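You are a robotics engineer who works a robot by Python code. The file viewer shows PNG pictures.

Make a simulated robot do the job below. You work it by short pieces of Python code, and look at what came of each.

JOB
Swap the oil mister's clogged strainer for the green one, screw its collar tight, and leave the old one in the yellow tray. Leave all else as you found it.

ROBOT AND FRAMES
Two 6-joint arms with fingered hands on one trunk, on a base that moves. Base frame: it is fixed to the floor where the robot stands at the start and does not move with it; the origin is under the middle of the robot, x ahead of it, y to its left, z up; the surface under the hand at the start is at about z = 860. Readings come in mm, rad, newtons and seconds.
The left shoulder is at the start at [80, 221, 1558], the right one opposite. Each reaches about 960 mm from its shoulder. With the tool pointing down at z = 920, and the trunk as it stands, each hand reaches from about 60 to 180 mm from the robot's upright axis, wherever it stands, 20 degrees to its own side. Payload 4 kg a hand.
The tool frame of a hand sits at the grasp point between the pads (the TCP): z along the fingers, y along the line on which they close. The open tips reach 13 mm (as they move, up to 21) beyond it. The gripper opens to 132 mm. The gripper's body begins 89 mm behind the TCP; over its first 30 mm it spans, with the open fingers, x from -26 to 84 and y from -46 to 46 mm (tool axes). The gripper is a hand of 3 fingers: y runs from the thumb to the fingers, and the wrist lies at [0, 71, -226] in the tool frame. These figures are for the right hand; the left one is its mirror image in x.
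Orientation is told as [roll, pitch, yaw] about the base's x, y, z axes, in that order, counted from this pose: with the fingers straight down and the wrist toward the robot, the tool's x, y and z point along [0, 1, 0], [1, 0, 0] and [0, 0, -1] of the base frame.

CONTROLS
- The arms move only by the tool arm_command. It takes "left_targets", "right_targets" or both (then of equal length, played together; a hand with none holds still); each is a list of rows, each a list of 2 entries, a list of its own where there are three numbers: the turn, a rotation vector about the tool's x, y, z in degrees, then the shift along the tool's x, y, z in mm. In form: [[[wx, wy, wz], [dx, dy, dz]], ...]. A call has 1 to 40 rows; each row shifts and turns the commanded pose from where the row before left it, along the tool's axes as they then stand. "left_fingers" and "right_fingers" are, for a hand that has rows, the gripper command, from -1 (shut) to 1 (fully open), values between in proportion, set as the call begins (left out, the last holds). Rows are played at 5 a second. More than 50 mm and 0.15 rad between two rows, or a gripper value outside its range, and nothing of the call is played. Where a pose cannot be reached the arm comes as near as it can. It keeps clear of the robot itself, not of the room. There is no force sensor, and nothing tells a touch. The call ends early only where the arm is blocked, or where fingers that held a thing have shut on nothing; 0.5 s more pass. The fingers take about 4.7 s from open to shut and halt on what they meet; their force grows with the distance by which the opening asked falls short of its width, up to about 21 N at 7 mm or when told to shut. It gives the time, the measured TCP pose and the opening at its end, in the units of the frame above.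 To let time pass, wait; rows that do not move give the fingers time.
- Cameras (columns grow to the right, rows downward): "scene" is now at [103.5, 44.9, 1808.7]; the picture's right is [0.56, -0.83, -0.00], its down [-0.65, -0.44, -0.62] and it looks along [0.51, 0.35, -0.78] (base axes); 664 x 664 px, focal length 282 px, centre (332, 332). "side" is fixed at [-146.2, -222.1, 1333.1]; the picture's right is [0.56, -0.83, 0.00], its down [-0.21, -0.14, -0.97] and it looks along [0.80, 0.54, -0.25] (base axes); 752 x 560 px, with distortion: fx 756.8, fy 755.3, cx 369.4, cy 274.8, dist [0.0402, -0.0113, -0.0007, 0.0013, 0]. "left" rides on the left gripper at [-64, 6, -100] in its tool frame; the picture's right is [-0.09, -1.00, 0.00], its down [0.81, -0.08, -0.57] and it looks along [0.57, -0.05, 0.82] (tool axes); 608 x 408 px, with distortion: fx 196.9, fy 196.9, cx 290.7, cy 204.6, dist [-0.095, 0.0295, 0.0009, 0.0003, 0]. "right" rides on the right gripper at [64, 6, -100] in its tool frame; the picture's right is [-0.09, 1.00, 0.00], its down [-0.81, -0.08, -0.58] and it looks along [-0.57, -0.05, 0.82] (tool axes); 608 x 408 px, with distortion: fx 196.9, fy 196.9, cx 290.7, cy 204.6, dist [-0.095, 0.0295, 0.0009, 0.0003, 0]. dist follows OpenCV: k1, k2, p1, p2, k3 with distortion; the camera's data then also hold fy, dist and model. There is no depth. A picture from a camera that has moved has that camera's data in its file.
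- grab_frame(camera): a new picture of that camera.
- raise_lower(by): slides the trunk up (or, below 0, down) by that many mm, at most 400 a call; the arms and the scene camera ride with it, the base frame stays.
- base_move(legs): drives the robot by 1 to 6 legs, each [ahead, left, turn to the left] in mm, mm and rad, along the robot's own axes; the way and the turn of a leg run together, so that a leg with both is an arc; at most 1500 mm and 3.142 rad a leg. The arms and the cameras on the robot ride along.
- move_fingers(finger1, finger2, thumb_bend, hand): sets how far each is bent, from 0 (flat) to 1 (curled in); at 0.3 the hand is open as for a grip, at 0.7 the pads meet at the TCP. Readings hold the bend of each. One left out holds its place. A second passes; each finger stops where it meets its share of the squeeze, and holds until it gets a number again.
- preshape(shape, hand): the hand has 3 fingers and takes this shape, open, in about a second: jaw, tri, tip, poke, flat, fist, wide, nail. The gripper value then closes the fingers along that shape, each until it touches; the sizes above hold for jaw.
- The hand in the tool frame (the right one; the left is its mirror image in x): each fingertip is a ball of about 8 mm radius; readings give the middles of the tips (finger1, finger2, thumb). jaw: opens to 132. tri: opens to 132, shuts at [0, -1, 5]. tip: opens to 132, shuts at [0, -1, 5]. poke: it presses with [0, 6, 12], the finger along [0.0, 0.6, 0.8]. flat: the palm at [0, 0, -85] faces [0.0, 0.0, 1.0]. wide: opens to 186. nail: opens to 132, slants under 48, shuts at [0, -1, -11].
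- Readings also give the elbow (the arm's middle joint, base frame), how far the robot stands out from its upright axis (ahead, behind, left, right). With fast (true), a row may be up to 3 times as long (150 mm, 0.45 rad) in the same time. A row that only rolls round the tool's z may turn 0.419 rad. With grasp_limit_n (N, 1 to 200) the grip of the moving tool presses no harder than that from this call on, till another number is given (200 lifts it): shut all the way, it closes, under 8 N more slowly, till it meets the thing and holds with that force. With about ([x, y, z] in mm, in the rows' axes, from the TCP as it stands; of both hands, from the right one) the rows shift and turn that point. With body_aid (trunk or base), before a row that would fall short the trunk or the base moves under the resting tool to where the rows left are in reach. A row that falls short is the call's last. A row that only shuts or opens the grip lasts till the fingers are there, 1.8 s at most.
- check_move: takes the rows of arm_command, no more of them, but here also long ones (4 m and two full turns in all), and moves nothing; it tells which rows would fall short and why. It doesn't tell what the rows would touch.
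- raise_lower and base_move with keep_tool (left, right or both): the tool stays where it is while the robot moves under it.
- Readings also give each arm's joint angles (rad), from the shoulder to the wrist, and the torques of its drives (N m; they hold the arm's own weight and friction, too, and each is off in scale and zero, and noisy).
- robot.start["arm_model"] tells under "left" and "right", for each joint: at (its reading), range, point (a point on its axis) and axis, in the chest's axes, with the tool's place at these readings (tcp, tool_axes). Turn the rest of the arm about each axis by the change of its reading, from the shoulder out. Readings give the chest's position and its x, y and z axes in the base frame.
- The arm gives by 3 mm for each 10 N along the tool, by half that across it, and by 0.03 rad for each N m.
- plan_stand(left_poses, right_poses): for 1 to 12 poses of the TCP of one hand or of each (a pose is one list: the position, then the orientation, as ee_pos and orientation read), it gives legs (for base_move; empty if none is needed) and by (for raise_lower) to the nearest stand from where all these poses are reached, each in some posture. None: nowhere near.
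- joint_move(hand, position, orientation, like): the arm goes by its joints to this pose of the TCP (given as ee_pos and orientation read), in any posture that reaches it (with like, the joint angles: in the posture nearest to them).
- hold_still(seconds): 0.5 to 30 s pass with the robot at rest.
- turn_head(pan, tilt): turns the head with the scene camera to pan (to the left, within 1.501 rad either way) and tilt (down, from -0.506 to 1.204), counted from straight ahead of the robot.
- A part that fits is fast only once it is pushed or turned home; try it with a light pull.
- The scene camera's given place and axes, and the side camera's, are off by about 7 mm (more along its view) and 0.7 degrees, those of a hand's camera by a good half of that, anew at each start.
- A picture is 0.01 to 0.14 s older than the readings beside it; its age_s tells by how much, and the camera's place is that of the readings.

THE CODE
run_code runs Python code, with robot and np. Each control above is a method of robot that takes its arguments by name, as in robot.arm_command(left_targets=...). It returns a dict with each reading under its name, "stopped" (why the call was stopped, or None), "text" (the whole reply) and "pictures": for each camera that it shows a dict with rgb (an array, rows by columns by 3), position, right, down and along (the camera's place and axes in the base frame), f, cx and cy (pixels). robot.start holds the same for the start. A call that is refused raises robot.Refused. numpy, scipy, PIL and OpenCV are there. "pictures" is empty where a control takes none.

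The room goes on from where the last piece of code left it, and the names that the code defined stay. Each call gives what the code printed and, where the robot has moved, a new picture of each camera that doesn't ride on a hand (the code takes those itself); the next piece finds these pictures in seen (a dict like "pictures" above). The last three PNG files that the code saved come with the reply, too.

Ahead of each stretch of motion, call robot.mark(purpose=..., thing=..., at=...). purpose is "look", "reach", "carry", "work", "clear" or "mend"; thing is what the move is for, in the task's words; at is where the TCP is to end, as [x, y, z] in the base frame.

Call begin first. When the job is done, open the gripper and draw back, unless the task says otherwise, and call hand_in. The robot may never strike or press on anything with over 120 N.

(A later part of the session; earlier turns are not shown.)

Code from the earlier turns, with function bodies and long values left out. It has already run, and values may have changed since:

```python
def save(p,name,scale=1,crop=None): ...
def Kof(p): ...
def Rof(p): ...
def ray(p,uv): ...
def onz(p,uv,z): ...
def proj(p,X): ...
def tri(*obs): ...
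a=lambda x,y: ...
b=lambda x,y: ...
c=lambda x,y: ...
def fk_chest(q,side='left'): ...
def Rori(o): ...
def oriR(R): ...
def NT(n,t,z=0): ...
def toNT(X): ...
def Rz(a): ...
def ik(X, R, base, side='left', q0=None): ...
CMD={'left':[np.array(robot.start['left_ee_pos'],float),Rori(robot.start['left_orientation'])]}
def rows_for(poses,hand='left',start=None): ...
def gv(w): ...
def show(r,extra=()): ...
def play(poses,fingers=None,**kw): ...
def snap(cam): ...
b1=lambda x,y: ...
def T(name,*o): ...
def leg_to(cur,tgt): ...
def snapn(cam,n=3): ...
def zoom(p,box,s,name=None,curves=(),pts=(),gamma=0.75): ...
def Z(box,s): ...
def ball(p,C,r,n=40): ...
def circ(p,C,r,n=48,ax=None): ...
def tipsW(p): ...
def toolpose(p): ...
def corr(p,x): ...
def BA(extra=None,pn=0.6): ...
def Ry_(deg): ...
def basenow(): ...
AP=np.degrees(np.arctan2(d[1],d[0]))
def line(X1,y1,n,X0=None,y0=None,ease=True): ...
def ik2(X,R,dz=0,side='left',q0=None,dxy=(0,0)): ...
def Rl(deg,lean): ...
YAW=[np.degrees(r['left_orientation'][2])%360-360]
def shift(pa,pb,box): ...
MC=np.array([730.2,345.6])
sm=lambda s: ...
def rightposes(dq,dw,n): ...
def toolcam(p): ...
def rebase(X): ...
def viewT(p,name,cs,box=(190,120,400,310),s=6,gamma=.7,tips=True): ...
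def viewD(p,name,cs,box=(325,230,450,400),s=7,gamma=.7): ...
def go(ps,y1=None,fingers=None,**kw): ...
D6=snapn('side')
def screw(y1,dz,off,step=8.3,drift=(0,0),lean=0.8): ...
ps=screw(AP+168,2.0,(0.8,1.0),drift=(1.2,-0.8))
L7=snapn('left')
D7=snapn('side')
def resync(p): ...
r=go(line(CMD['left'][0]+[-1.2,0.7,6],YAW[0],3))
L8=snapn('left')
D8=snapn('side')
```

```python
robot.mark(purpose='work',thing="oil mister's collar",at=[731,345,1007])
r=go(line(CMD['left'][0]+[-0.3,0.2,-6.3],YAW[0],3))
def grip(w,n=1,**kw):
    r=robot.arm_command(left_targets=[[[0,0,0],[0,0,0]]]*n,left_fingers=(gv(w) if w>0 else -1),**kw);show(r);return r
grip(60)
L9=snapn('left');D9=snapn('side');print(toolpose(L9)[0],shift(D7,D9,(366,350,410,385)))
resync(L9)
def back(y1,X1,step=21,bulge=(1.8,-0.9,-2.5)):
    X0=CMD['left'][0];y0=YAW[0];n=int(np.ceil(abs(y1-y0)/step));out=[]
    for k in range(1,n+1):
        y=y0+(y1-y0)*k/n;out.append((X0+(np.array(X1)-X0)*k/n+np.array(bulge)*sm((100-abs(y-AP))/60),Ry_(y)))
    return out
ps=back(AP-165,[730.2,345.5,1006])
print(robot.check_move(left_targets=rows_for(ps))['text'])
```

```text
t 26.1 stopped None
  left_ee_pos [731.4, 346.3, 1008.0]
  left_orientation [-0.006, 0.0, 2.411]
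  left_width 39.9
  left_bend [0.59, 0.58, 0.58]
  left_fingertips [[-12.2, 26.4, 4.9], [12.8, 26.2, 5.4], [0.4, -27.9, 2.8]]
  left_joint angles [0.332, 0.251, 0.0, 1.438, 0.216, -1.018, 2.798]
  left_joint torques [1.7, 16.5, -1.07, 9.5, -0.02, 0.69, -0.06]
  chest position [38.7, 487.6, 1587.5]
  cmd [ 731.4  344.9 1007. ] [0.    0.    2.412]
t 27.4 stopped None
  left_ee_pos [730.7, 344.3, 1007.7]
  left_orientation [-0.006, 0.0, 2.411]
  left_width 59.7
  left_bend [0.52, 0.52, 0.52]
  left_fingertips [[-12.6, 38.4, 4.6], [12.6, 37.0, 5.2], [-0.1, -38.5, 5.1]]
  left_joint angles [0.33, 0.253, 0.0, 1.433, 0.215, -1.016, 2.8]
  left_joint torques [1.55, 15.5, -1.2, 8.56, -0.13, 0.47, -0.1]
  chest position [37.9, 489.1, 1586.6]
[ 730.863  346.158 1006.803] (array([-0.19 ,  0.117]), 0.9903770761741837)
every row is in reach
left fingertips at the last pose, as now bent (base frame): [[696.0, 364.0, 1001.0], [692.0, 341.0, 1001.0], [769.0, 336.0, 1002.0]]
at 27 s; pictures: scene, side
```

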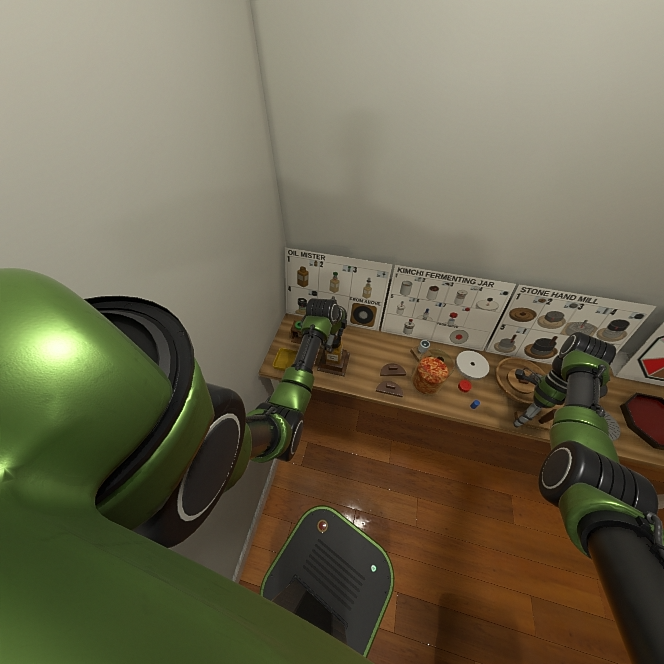

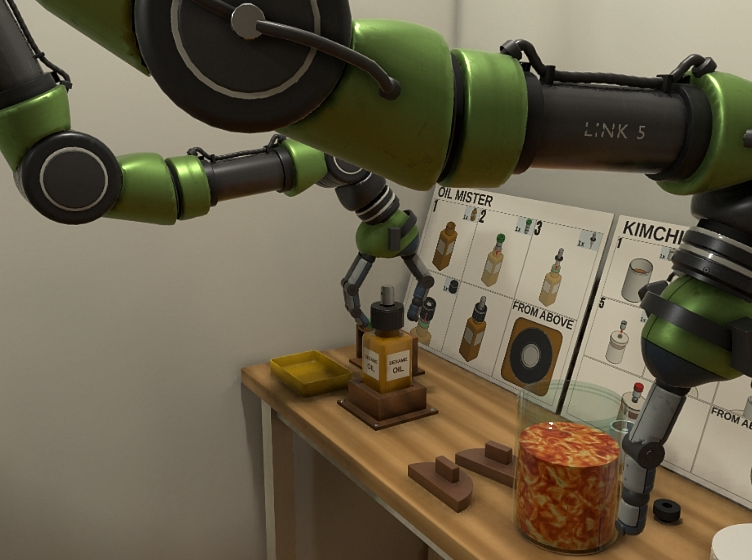

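```python
try:
    r=go(back(AP-165,[730.2,345.5,1006],step=16),AP-165)
except robot.Refused as e:
    print('refused',e);raise
L10=snapn('left');print(toolpose(L10)[0],oriR(toolpose(L10)[1]))
viewT(L10,'a.png',[([0,0,-16.5],23.3),([0,0,13.3],23.5),([0,0,-45],8)])
```

```text
t 32.2 stopped None
  left_ee_pos [729.7, 343.5, 1004.0]
  left_orientation [-0.002, 0.001, 2.936]
  left_width 59.9
  left_bend [0.52, 0.52, 0.52]
  left_fingertips [[-12.6, 38.4, 4.6], [11.8, 37.4, 4.6], [-0.1, -38.5, 5.1]]
  left_joint angles [0.253, 0.255, 0.0, 1.424, -0.234, -1.014, -2.777]
  left_joint torques [2.14, 15.33, -1.05, 9.02, -0.39, 0.54, -0.11]
  chest position [38.0, 489.1, 1586.6]
  cmd [ 730.2  345.5 1006. ] [0.    0.    2.931]
[ 730.636  345.168 1005.231] [-0.001  0.     2.936]
at 32 s; pictures: scene, side, a.png
```

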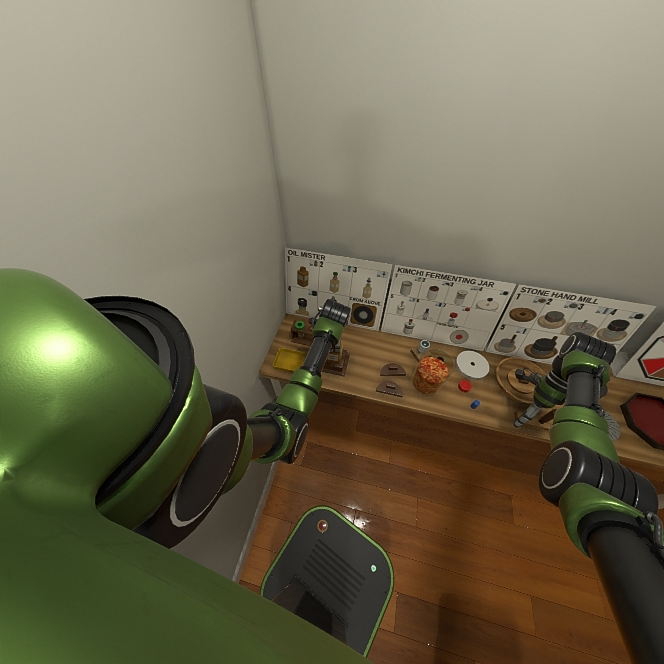

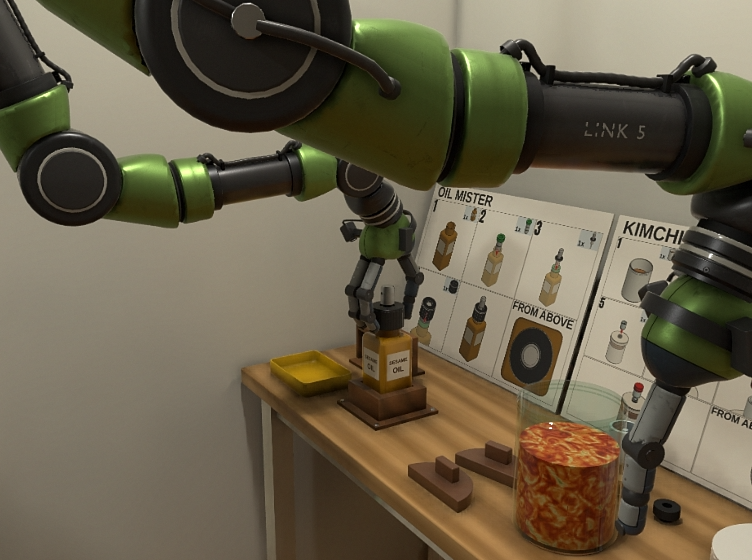

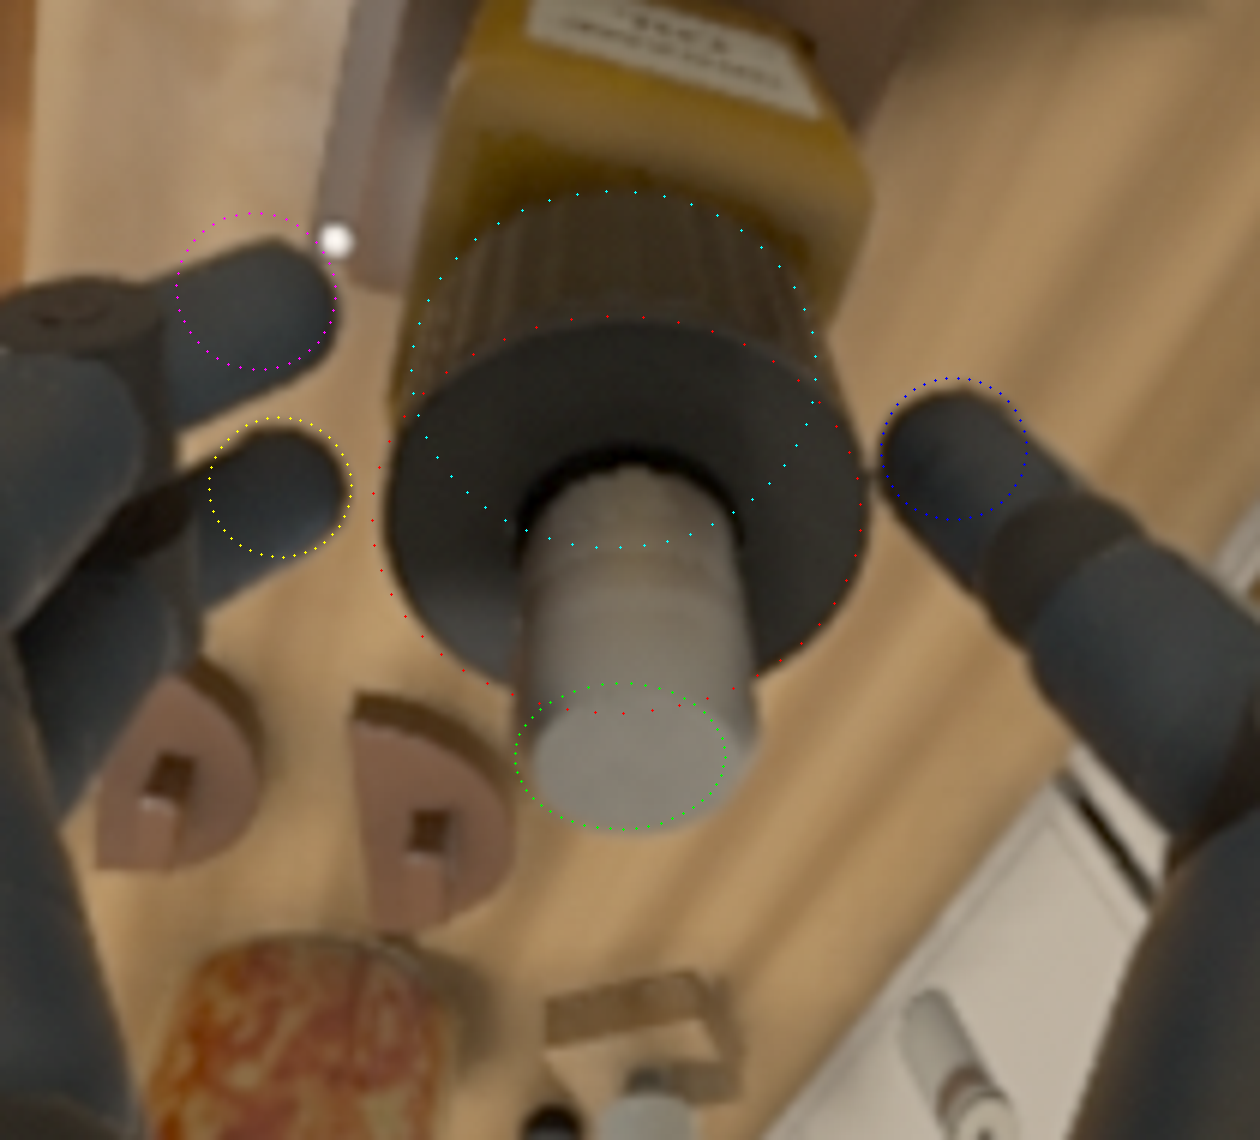

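```python
CMD['left'][0]=np.array([730.2,345.0,1005.2])
grip(0)
r=go(screw(AP-65,2.6,(0.4,0.0),lean=0),AP-65)
L11=snapn('left');D11=snapn('side');print(toolpose(L11)[0],oriR(toolpose(L11)[1]))
viewT(L11,'a.png',[([0,0,-17.3],23.3),([0,0,12.5],23.5),([0,0,-44],8)])
viewD(D11,'b.png',[([*MC,1019.3],23.3)]);print(shift(D6,D11,(366,350,410,385)),shift(D9,D11,(366,350,410,385)))
```

```text
t 33.8 stopped None
  left_ee_pos [731.0, 345.6, 1005.2]
  left_orientation [0.0, 0.0, 2.937]
  left_width 40.3
  left_bend [0.59, 0.59, 0.57]
  left_fingertips [[-12.3, 25.6, 5.5], [12.1, 26.6, 4.4], [0.0, -30.0, 2.5]]
  left_joint angles [0.253, 0.255, 0.0, 1.424, -0.234, -1.014, -2.775]
  left_joint torques [1.43, 16.27, -0.77, 9.26, -0.33, 0.45, -0.08]
  chest position [38.4, 488.9, 1586.6]
t 37.0 stopped None
  left_ee_pos [729.3, 342.5, 1007.2]
  left_orientation [-0.004, 0.002, -1.606]
  left_width 39.8
  left_bend [0.59, 0.59, 0.57]
  left_fingertips [[-12.3, 25.6, 5.5], [12.1, 26.6, 4.4], [0.0, -30.0, 2.5]]
  left_joint angles [0.18, 0.583, 0.0, 0.923, -0.607, -1.864, -1.089]
  left_joint torques [2.12, 22.7, -1.05, 8.53, -0.76, -0.54, -0.06]
  chest position [38.2, 487.8, 1586.8]
  cmd [ 729.7  344.6 1007.8] [ 0.     0.    -1.607]
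[ 730.291  343.229 1006.527] [-0.003  0.002 -1.607]
(array([ 0.76 , -0.034]), 0.9830879129198421) (array([-0.186,  0.048]), 0.9664873087404652)
at 37 s; pictures: scene, side, a.png, b.png
```

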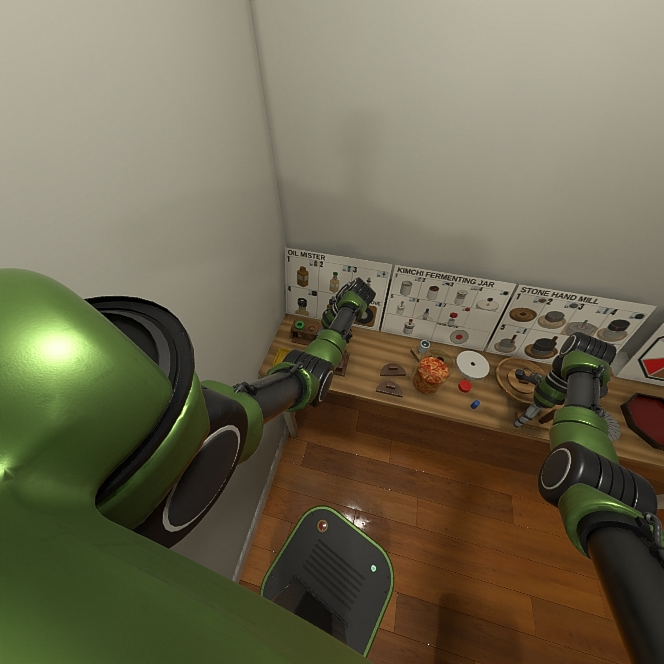

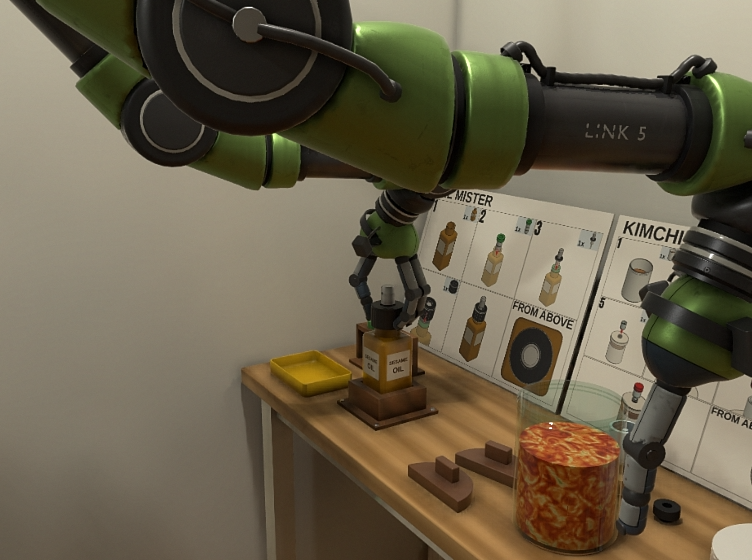

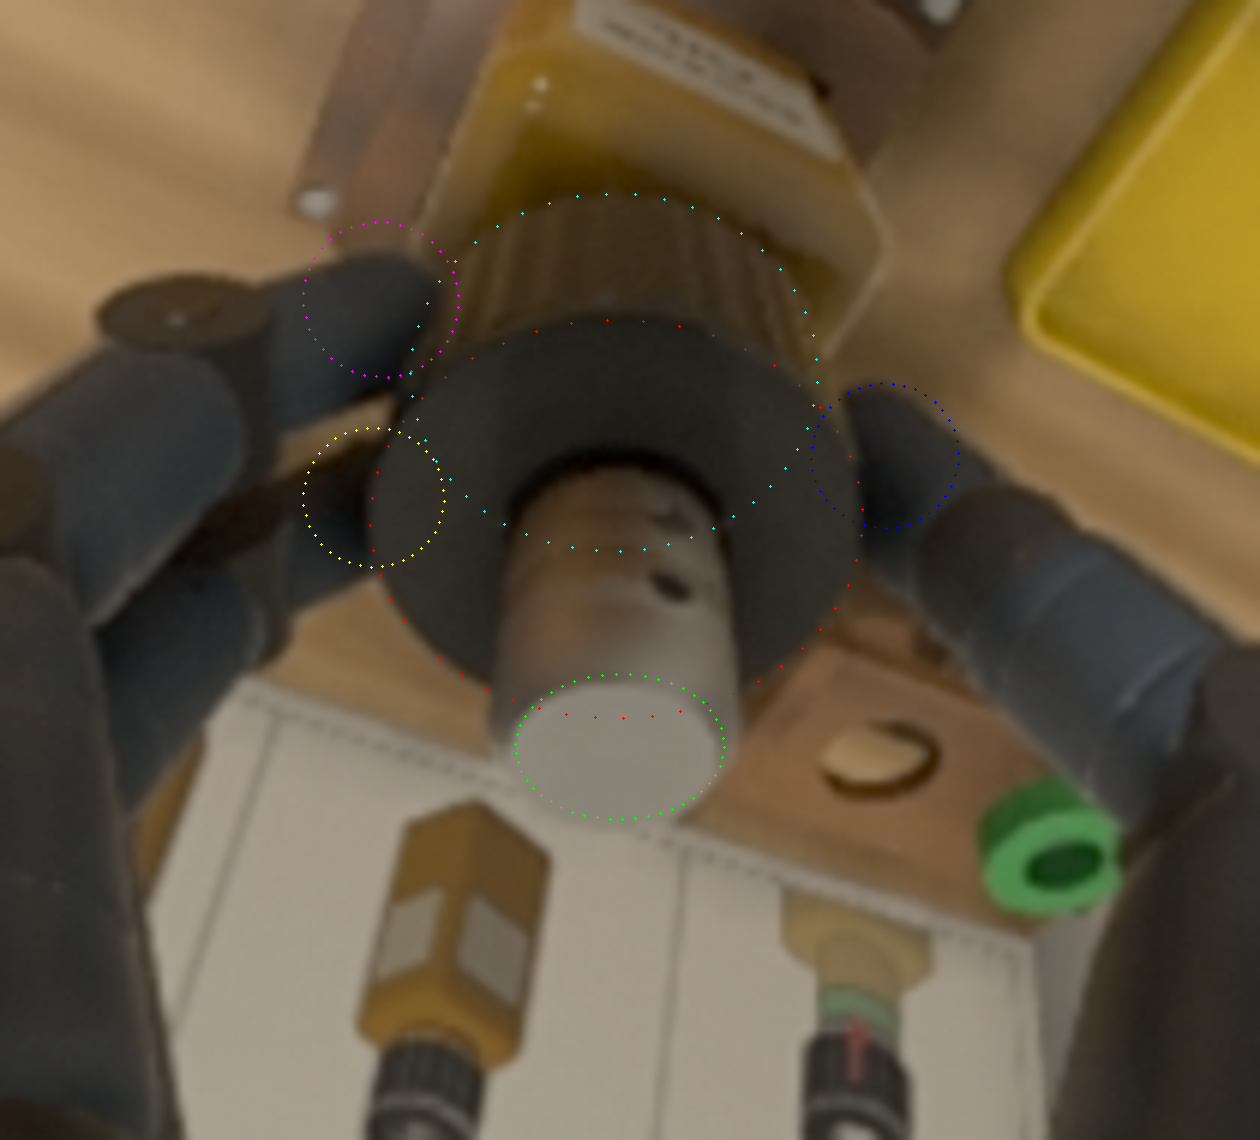

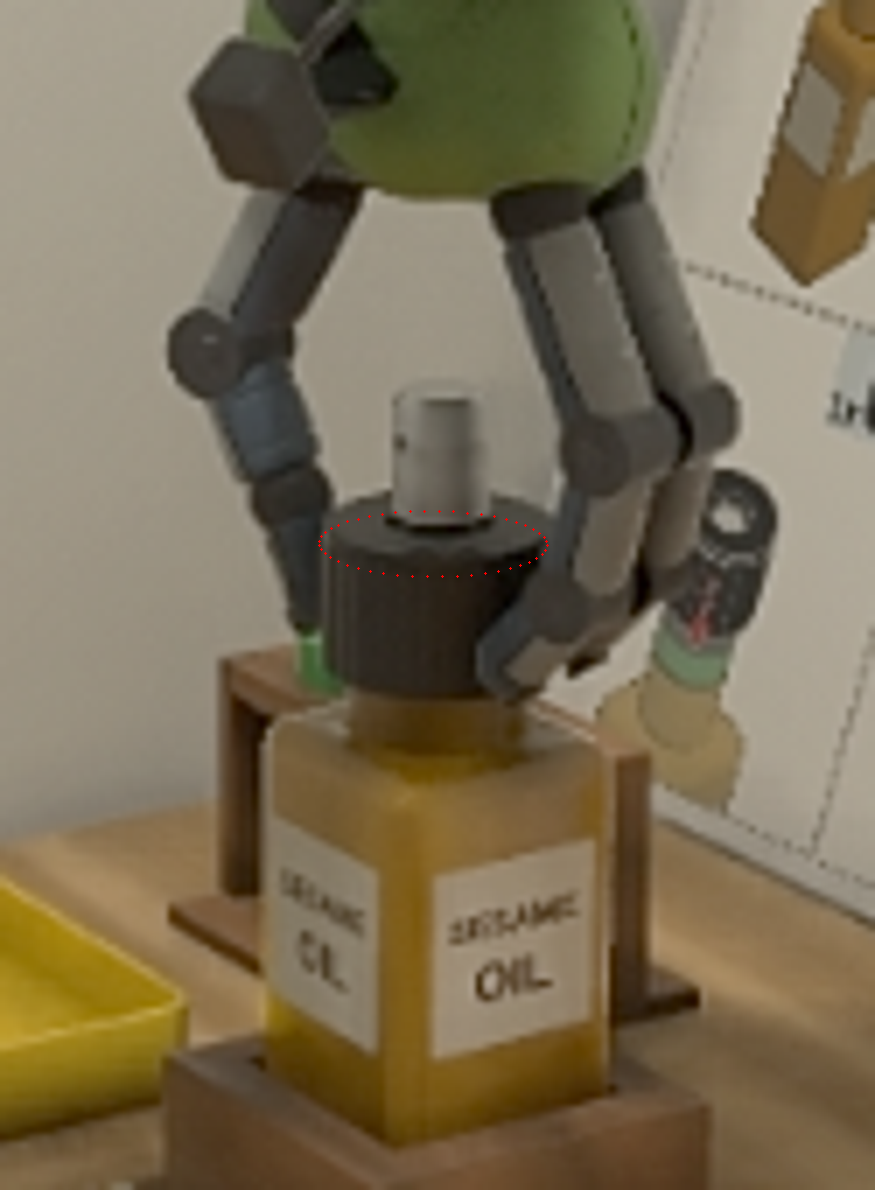

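```python
r=go(screw(AP-50,3.0,(0.4,0.0),lean=0,drift=(0.0,1.8)),AP-50)
L12=snapn('left');D12=snapn('side');print(toolpose(L12)[0],oriR(toolpose(L12)[1]))
viewT(L12,'a.png',[([0,0,-17.3],23.3),([0,0,12.5],23.5),([0,0,-44],8)])
viewD(D12,'b.png',[([*MC,1019.3],23.3)]);print(shift(D11,D12,(366,350,410,385)))
```

```text
t 37.9 stopped None
  left_ee_pos [729.9, 345.4, 1008.9]
  left_orientation [0.004, -0.002, -1.342]
  left_width 39.6
  left_bend [0.59, 0.59, 0.57]
  left_fingertips [[-12.3, 25.6, 5.5], [12.1, 26.6, 4.4], [0.0, -30.0, 2.5]]
  left_joint angles [0.201, 0.632, 0.0, 0.848, -0.51, -1.962, -0.853]
  left_joint torques [2.17, 24.35, -0.98, 8.25, -0.68, -0.79, -0.05]
  chest position [38.4, 487.8, 1586.8]
  cmd [ 729.7  345.7 1010.8] [ 0.     0.    -1.346]
[ 730.345  344.533 1009.099] [ 0.005 -0.002 -1.343]
(array([-0.155, -1.648]), 0.9459175507078518)
at 38 s; pictures: scene, side, a.png, b.png
```

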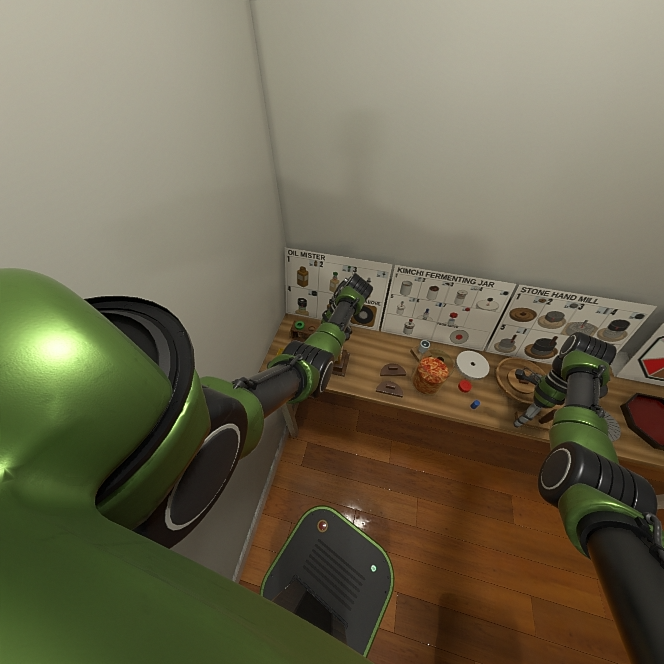

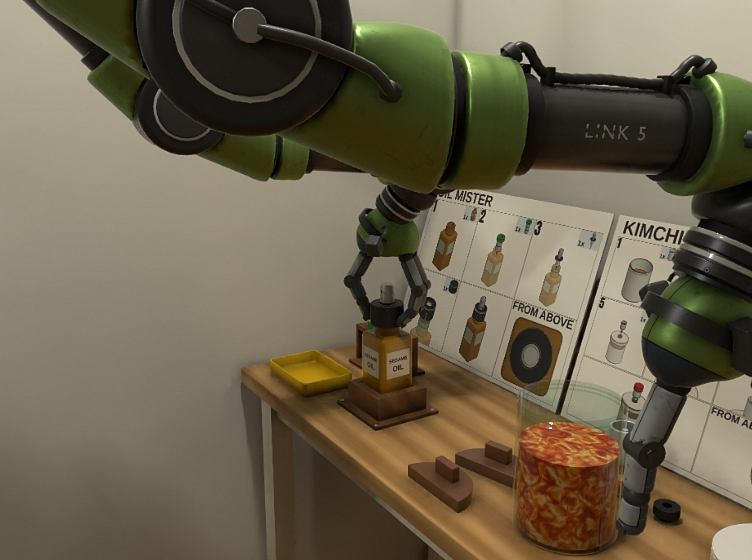

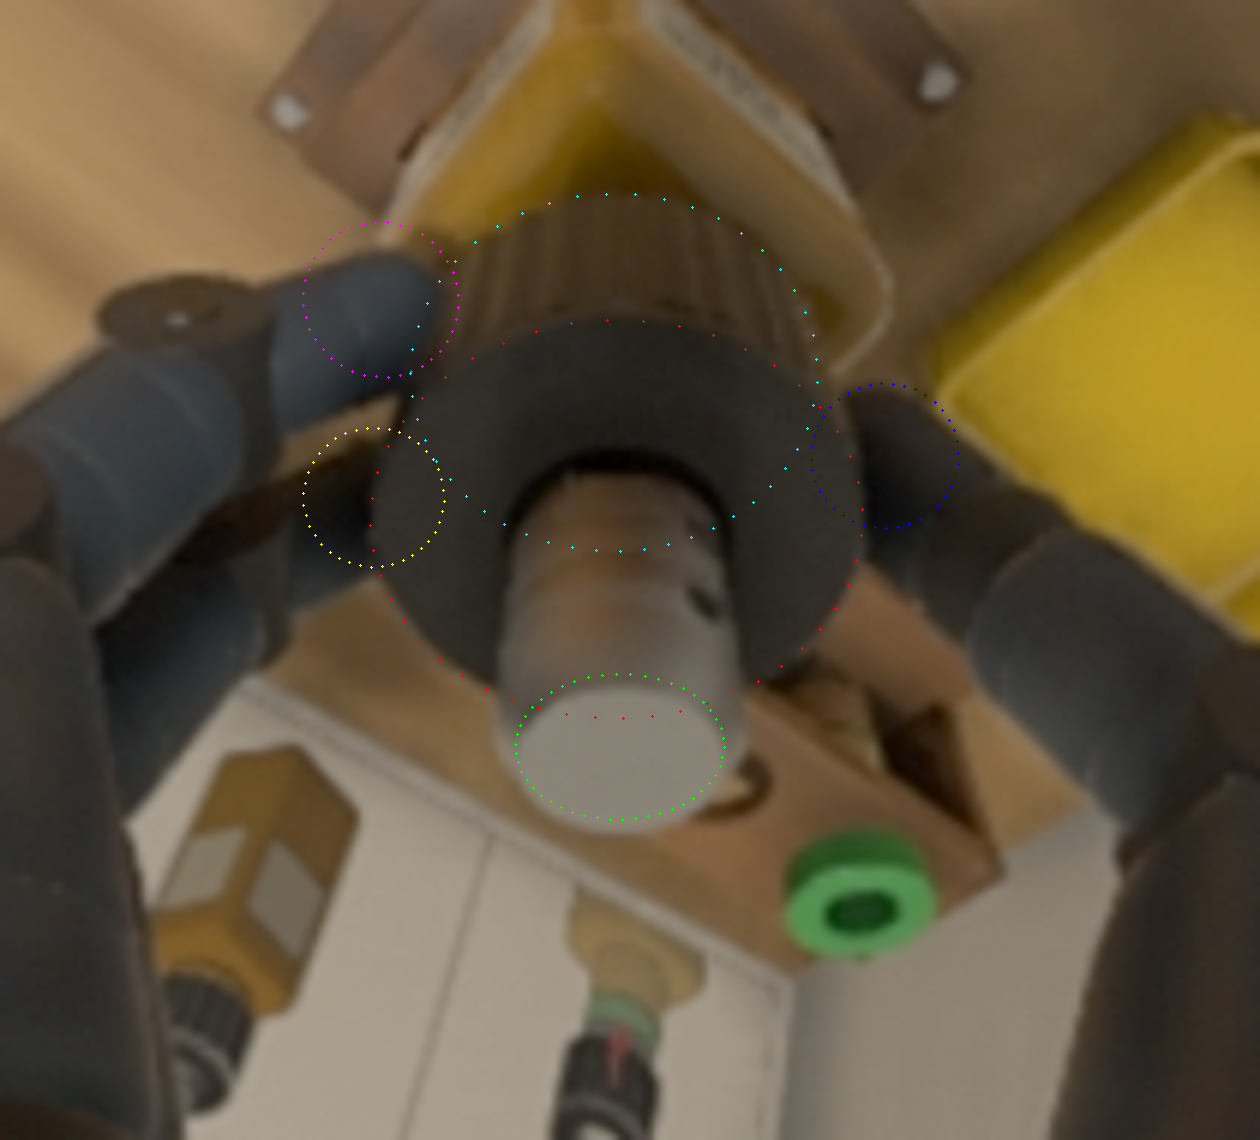

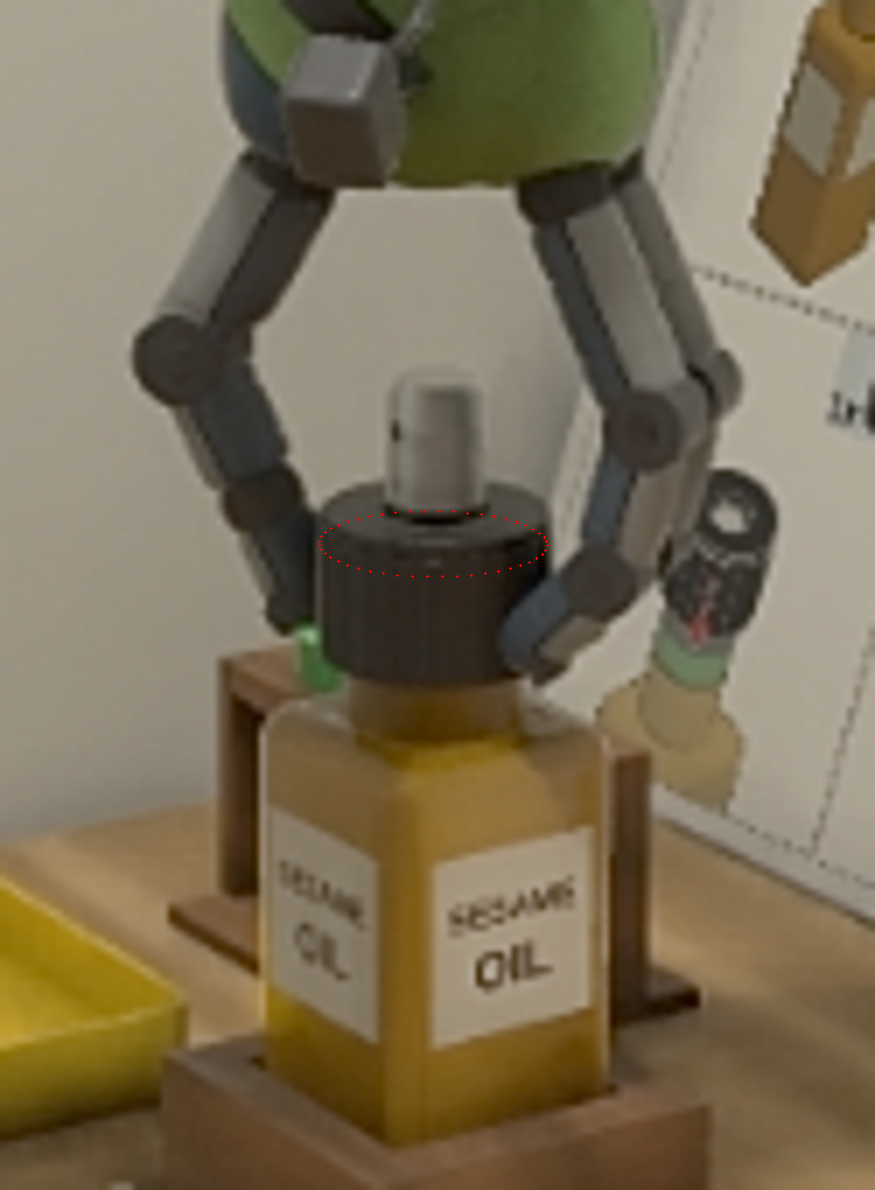

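```python
def screw2(y1,zf,off=(0,0),step=8.2,lean=1.3,drift=(0,0)):
    X0,R0_=CMD['left'];off=np.array([*off,0.]);Cw=X0+R0_@off;y0=YAW[0];n=int(np.ceil(abs(y1-y0)/step));out=[]
    for k in range(1,n+1):
        y=y0+(y1-y0)*k/n;R=Rl(y,lean*sm((60-abs(y-AP))/36));out.append((Cw-R@off+np.array([*(np.array(drift)*k/n),zf(k,n)]),R))
    return out
for lean in [1.0,1.4,1.8,2.2]:
    ps=screw2(AP+163,lambda k,n:-2.4*min(1,k/2)+4.0*max(0,(k-7)/(n-7)),lean=lean,drift=(-0.8,0))
    t=robot.check_move(left_targets=rows_for(ps))['text'];print(lean,t[:160])
    if t.startswith('every'): break
r=go(ps,AP+163)
L13=snapn('left');D13=snapn('side');print(toolpose(L13)[0],oriR(toolpose(L13)[1]))
viewT(L13,'a.png',[([0,0,-17.3],23.3),([0,0,12.5],23.5),([0,0,-44],8)])
viewD(D13,'b.png',[([*MC,1019.3],23.3)]);print(shift(D9,D13,(366,350,410,385)))
```

```text
1.0 every row is in reach
left fingertips at the last pose, as now bent (base frame): [[719.0, 371.0, 1008.0], [703.0, 354.0, 1008.0], [751.0, 324.0, 1009.0]]
t 43.6 stopped None
  left_ee_pos [730.6, 345.6, 1011.2]
  left_orientation [0.002, 0.002, 2.372]
  left_width 39.9
  left_bend [0.6, 0.6, 0.57]
  left_fingertips [[-12.4, 24.3, 6.5], [11.8, 24.9, 5.1], [0.4, -29.8, 2.9]]
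  left_joint angles [0.339, 0.253, 0.0, 1.445, 0.253, -1.037, 2.745]
  left_joint torques [1.19, 17.63, -1.25, 10.95, -0.01, 0.76, 0.01]
  chest position [38.9, 487.7, 1587.3]
  cmd [ 728.9  345.7 1012.4] [0.    0.    2.372]
[ 728.938  345.327 1010.725] [0.002 0.003 2.368]
(array([ 0.018, -2.17 ]), 0.9925385075637884)
at 44 s; pictures: scene, side, a.png, b.png
```

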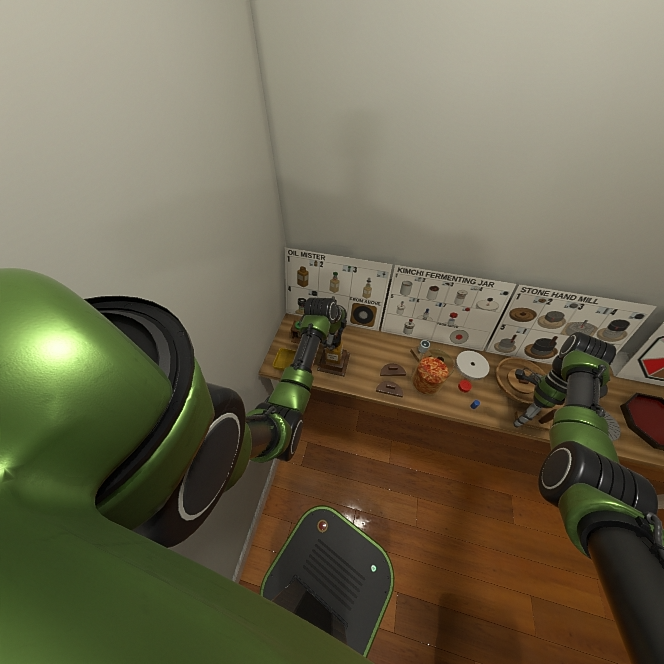

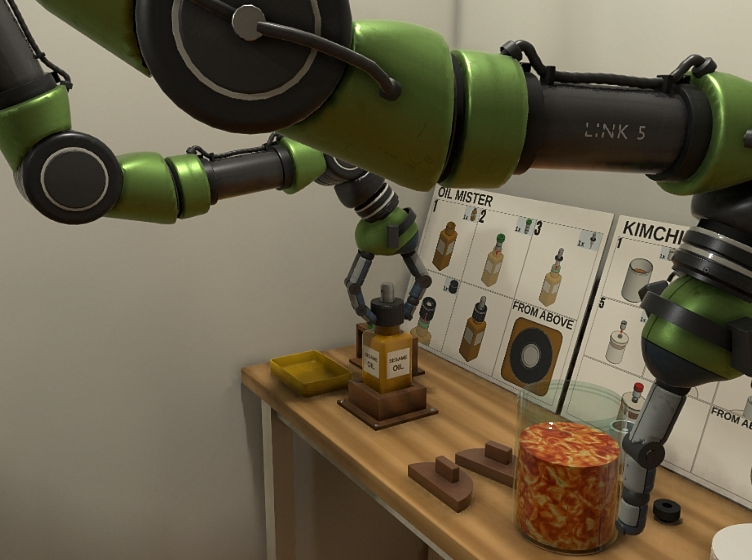

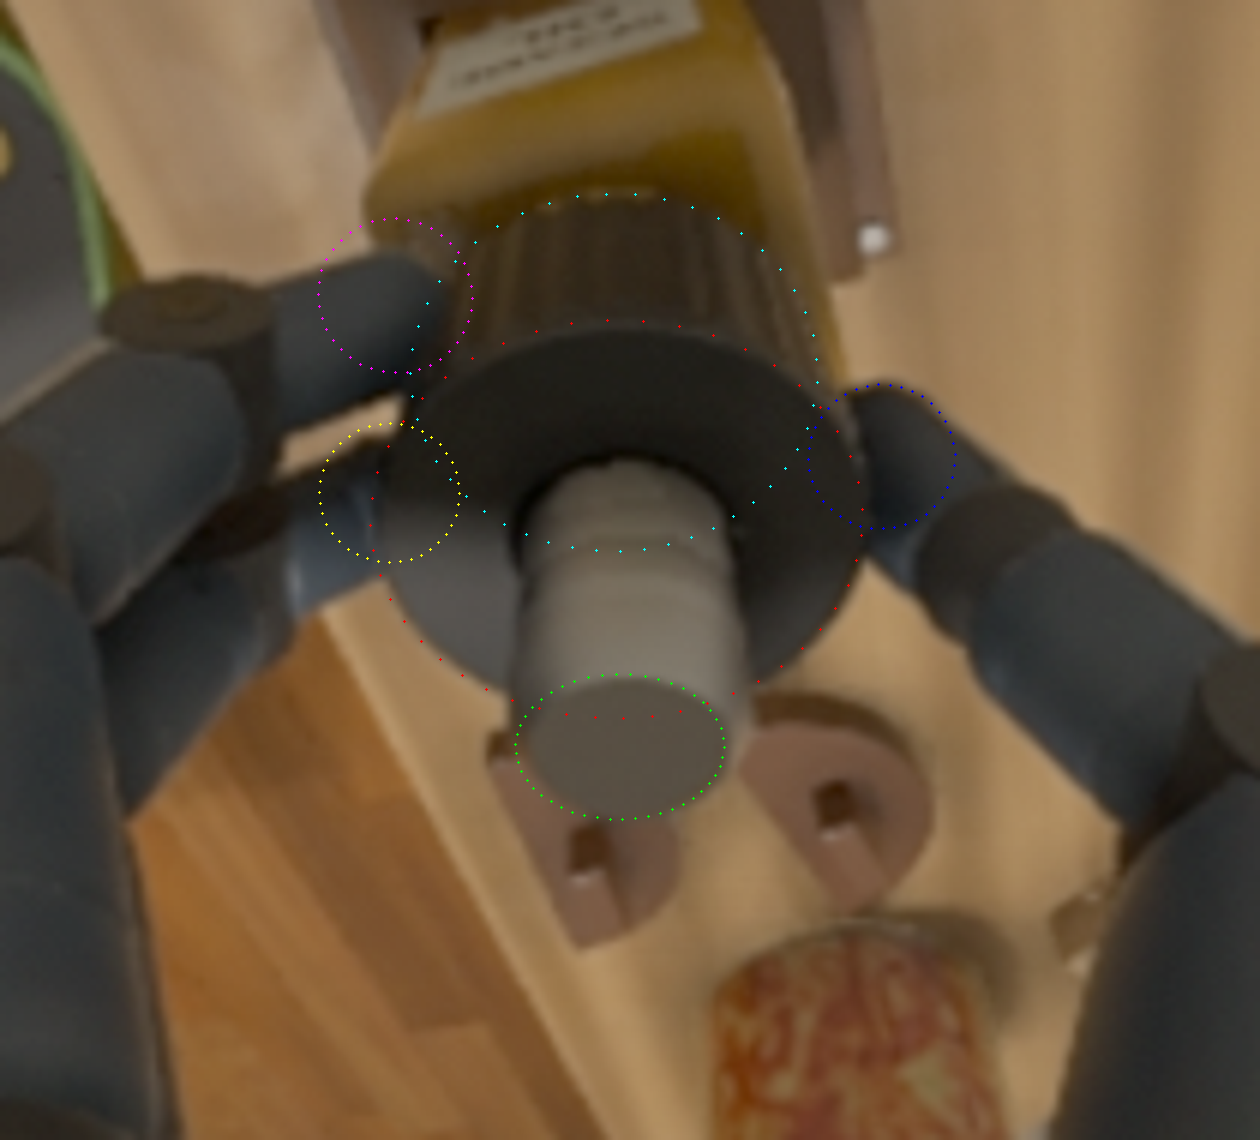

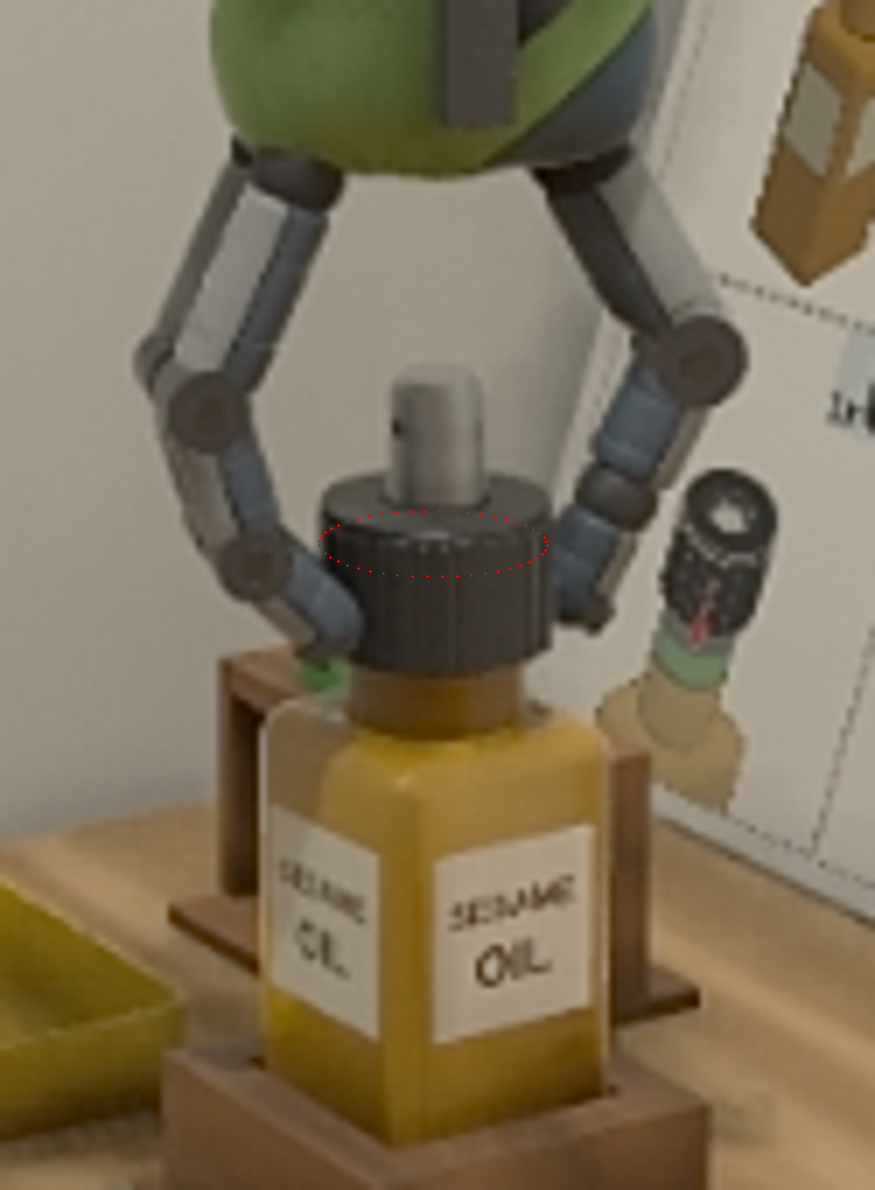

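```python
r=go(line(CMD['left'][0]+[0,0,-3.1],YAW[0],2))
grip(60)
L14=snapn('left');D14=snapn('side');print(toolpose(L14)[0],shift(D9,D14,(366,350,410,385)))
resync(L14)
r=go(back(AP-165,[730.6,345.3,1008.5],step=16,bulge=(1.8,-0.9,-4)),AP-165)
L15=snapn('left');D15=snapn('side');print(toolpose(L15)[0],oriR(toolpose(L15)[1]))
viewT(L15,'a.png',[([0,0,-16.5],23.3),([0,0,13.3],23.5),([0,0,-43],8)])
```

```text
t 44.4 stopped None
  left_ee_pos [728.5, 343.8, 1007.9]
  left_orientation [0.0, 0.001, 2.369]
  left_width 39.9
  left_bend [0.6, 0.6, 0.57]
  left_fingertips [[-12.4, 24.3, 6.5], [11.8, 24.9, 5.1], [0.4, -29.8, 2.9]]
  left_joint angles [0.337, 0.253, 0.0, 1.435, 0.253, -1.028, 2.744]
  left_joint torques [1.74, 18.14, -1.03, 9.8, 0.04, 0.68, -0.15]
  chest position [38.9, 487.8, 1587.3]
  cmd [ 728.9  345.7 1009.3] [0.    0.    2.372]
t 45.6 stopped None
  left_ee_pos [729.9, 345.2, 1008.6]
  left_orientation [-0.002, 0.001, 2.37]
  left_width 59.9
  left_bend [0.52, 0.52, 0.52]
  left_fingertips [[-12.3, 38.1, 5.1], [12.3, 37.1, 5.6], [0.2, -40.3, 4.1]]
  left_joint angles [0.337, 0.253, 0.0, 1.436, 0.253, -1.03, 2.745]
  left_joint torques [1.65, 15.29, -1.15, 8.58, -0.08, 0.46, -0.05]
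  chest position [37.9, 487.5, 1586.7]
[ 729.266  344.821 1008.007] (array([ 0.008, -0.009]), 0.9987369649940905)
t 50.4 stopped None
  left_ee_pos [731.2, 345.2, 1010.0]
  left_orientation [-0.005, 0.002, 2.932]
  left_width 60.0
  left_bend [0.52, 0.52, 0.52]
  left_fingertips [[-12.3, 38.1, 5.1], [12.0, 37.8, 4.6], [0.2, -40.3, 4.1]]
  left_joint angles [0.251, 0.253, 0.0, 1.44, -0.234, -1.028, -2.784]
  left_joint torques [1.9, 15.46, -1.09, 8.63, -0.39, 0.52, -0.09]
  chest position [37.8, 487.6, 1586.7]
  cmd [ 730.6  345.3 1008.5] [0.    0.    2.931]
[ 729.682  345.987 1009.855] [-0.004  0.     2.929]
at 50 s; pictures: scene, side, a.png
```

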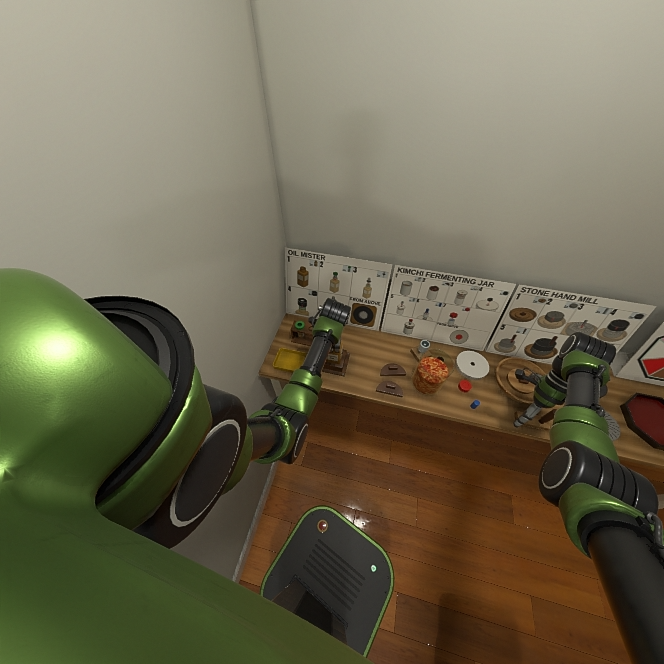

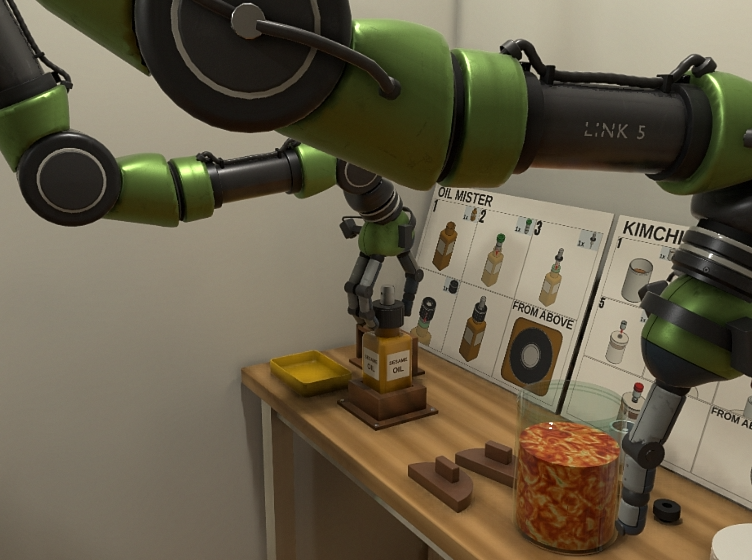

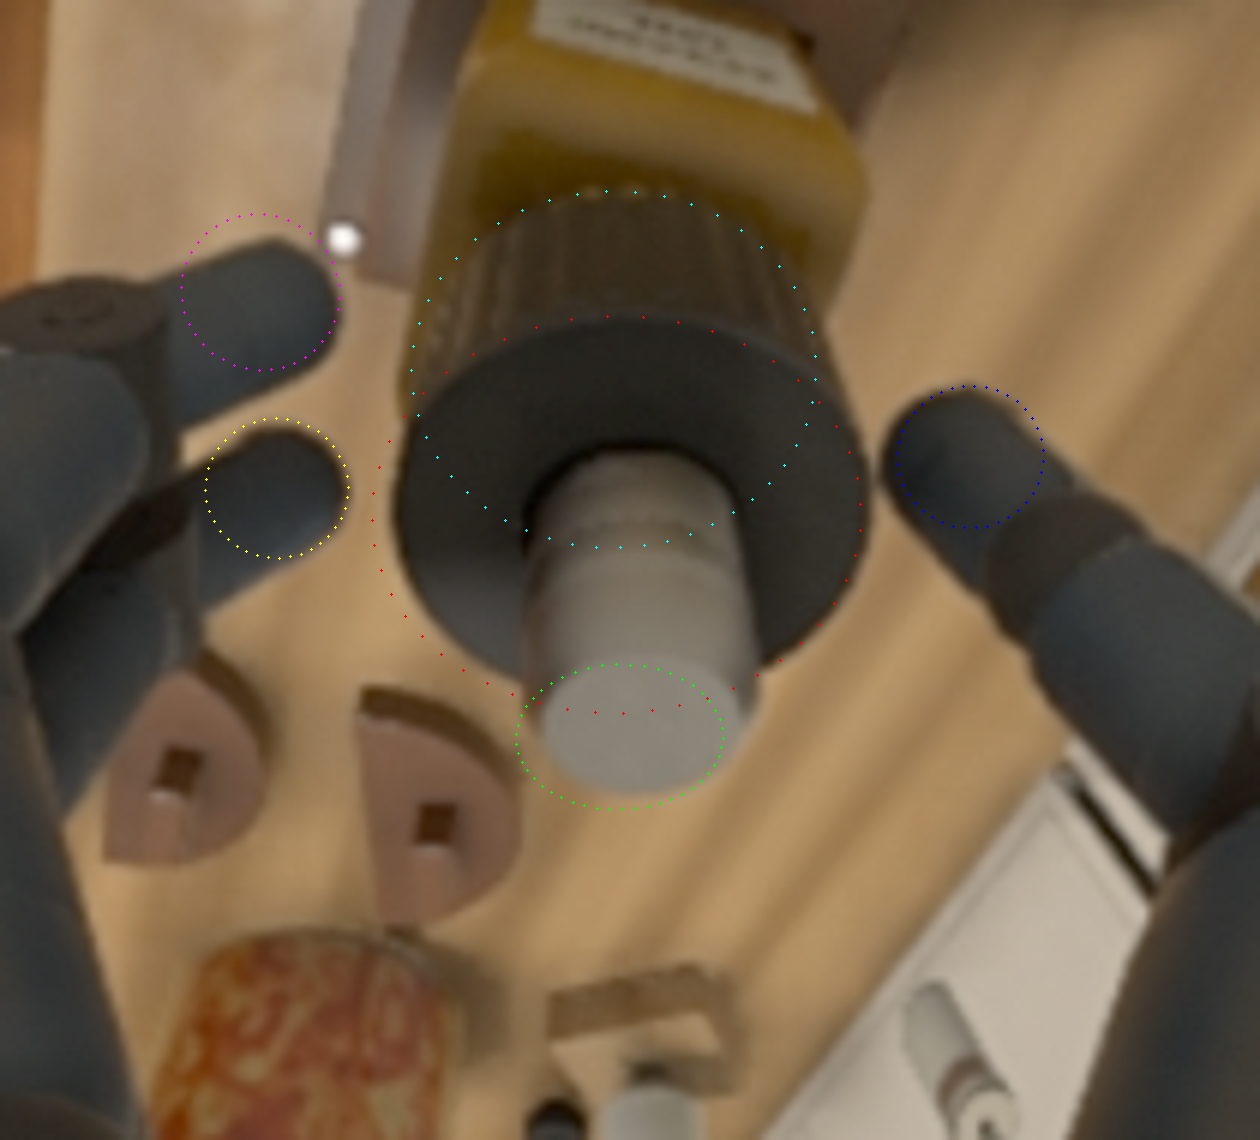

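```python
CMD['left'][0]=np.array([729.8,345.5,1009.5])
r=play([(np.array([730.5,345.3,1007.7]),CMD['left'][1])]*7,-1)
r=go(screw(AP-50,4.5,(0.3,-0.5),lean=0),AP-50)
L16=snapn('left');D16=snapn('side');print(toolpose(L16)[0],oriR(toolpose(L16)[1]))
viewT(L16,'a.png',[([0,0,-17.3],23.3),([0,0,12.5],23.5),([0,0,-44],8)])
viewD(D16,'b.png',[([*MC,1019.3],23.3)]);print(shift(D11,D16,(366,350,410,385)))
```

```text
t 52.8 stopped None
  left_ee_pos [730.3, 345.1, 1007.6]
  left_orientation [-0.006, -0.002, 2.932]
  left_width 40.3
  left_bend [0.59, 0.59, 0.56]
  left_fingertips [[-12.3, 26.0, 4.8], [12.2, 26.2, 4.3], [0.8, -29.0, 3.0]]
  left_joint angles [0.253, 0.255, 0.0, 1.429, -0.234, -1.021, -2.782]
  left_joint torques [1.51, 18.35, -0.92, 10.73, -0.42, 0.72, -0.12]
  chest position [38.3, 487.4, 1586.7]
  cmd [ 730.5  345.3 1007.7] [0.    0.    2.931]
t 56.2 stopped None
  left_ee_pos [732.8, 343.1, 1012.9]
  left_orientation [-0.003, 0.007, -1.344]
  left_width 40.2
  left_bend [0.59, 0.59, 0.56]
  left_fingertips [[-12.3, 26.0, 4.8], [12.2, 26.2, 4.3], [0.7, -30.1, 2.3]]
  left_joint angles [0.201, 0.654, 0.0, 0.817, -0.513, -1.963, -0.853]
  left_joint torques [1.46, 22.1, -0.89, 7.73, -0.38, -0.35, -0.03]
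  chest position [39.5, 489.2, 1587.5]
  cmd [ 730.7  344.3 1012.2] [ 0.     0.    -1.346]
[ 732.799  342.884 1013.635] [-0.     0.008 -1.346]
(array([ 0.333, -0.023]), 0.965861704334931)
at 56 s; pictures: scene, side, a.png, b.png
```

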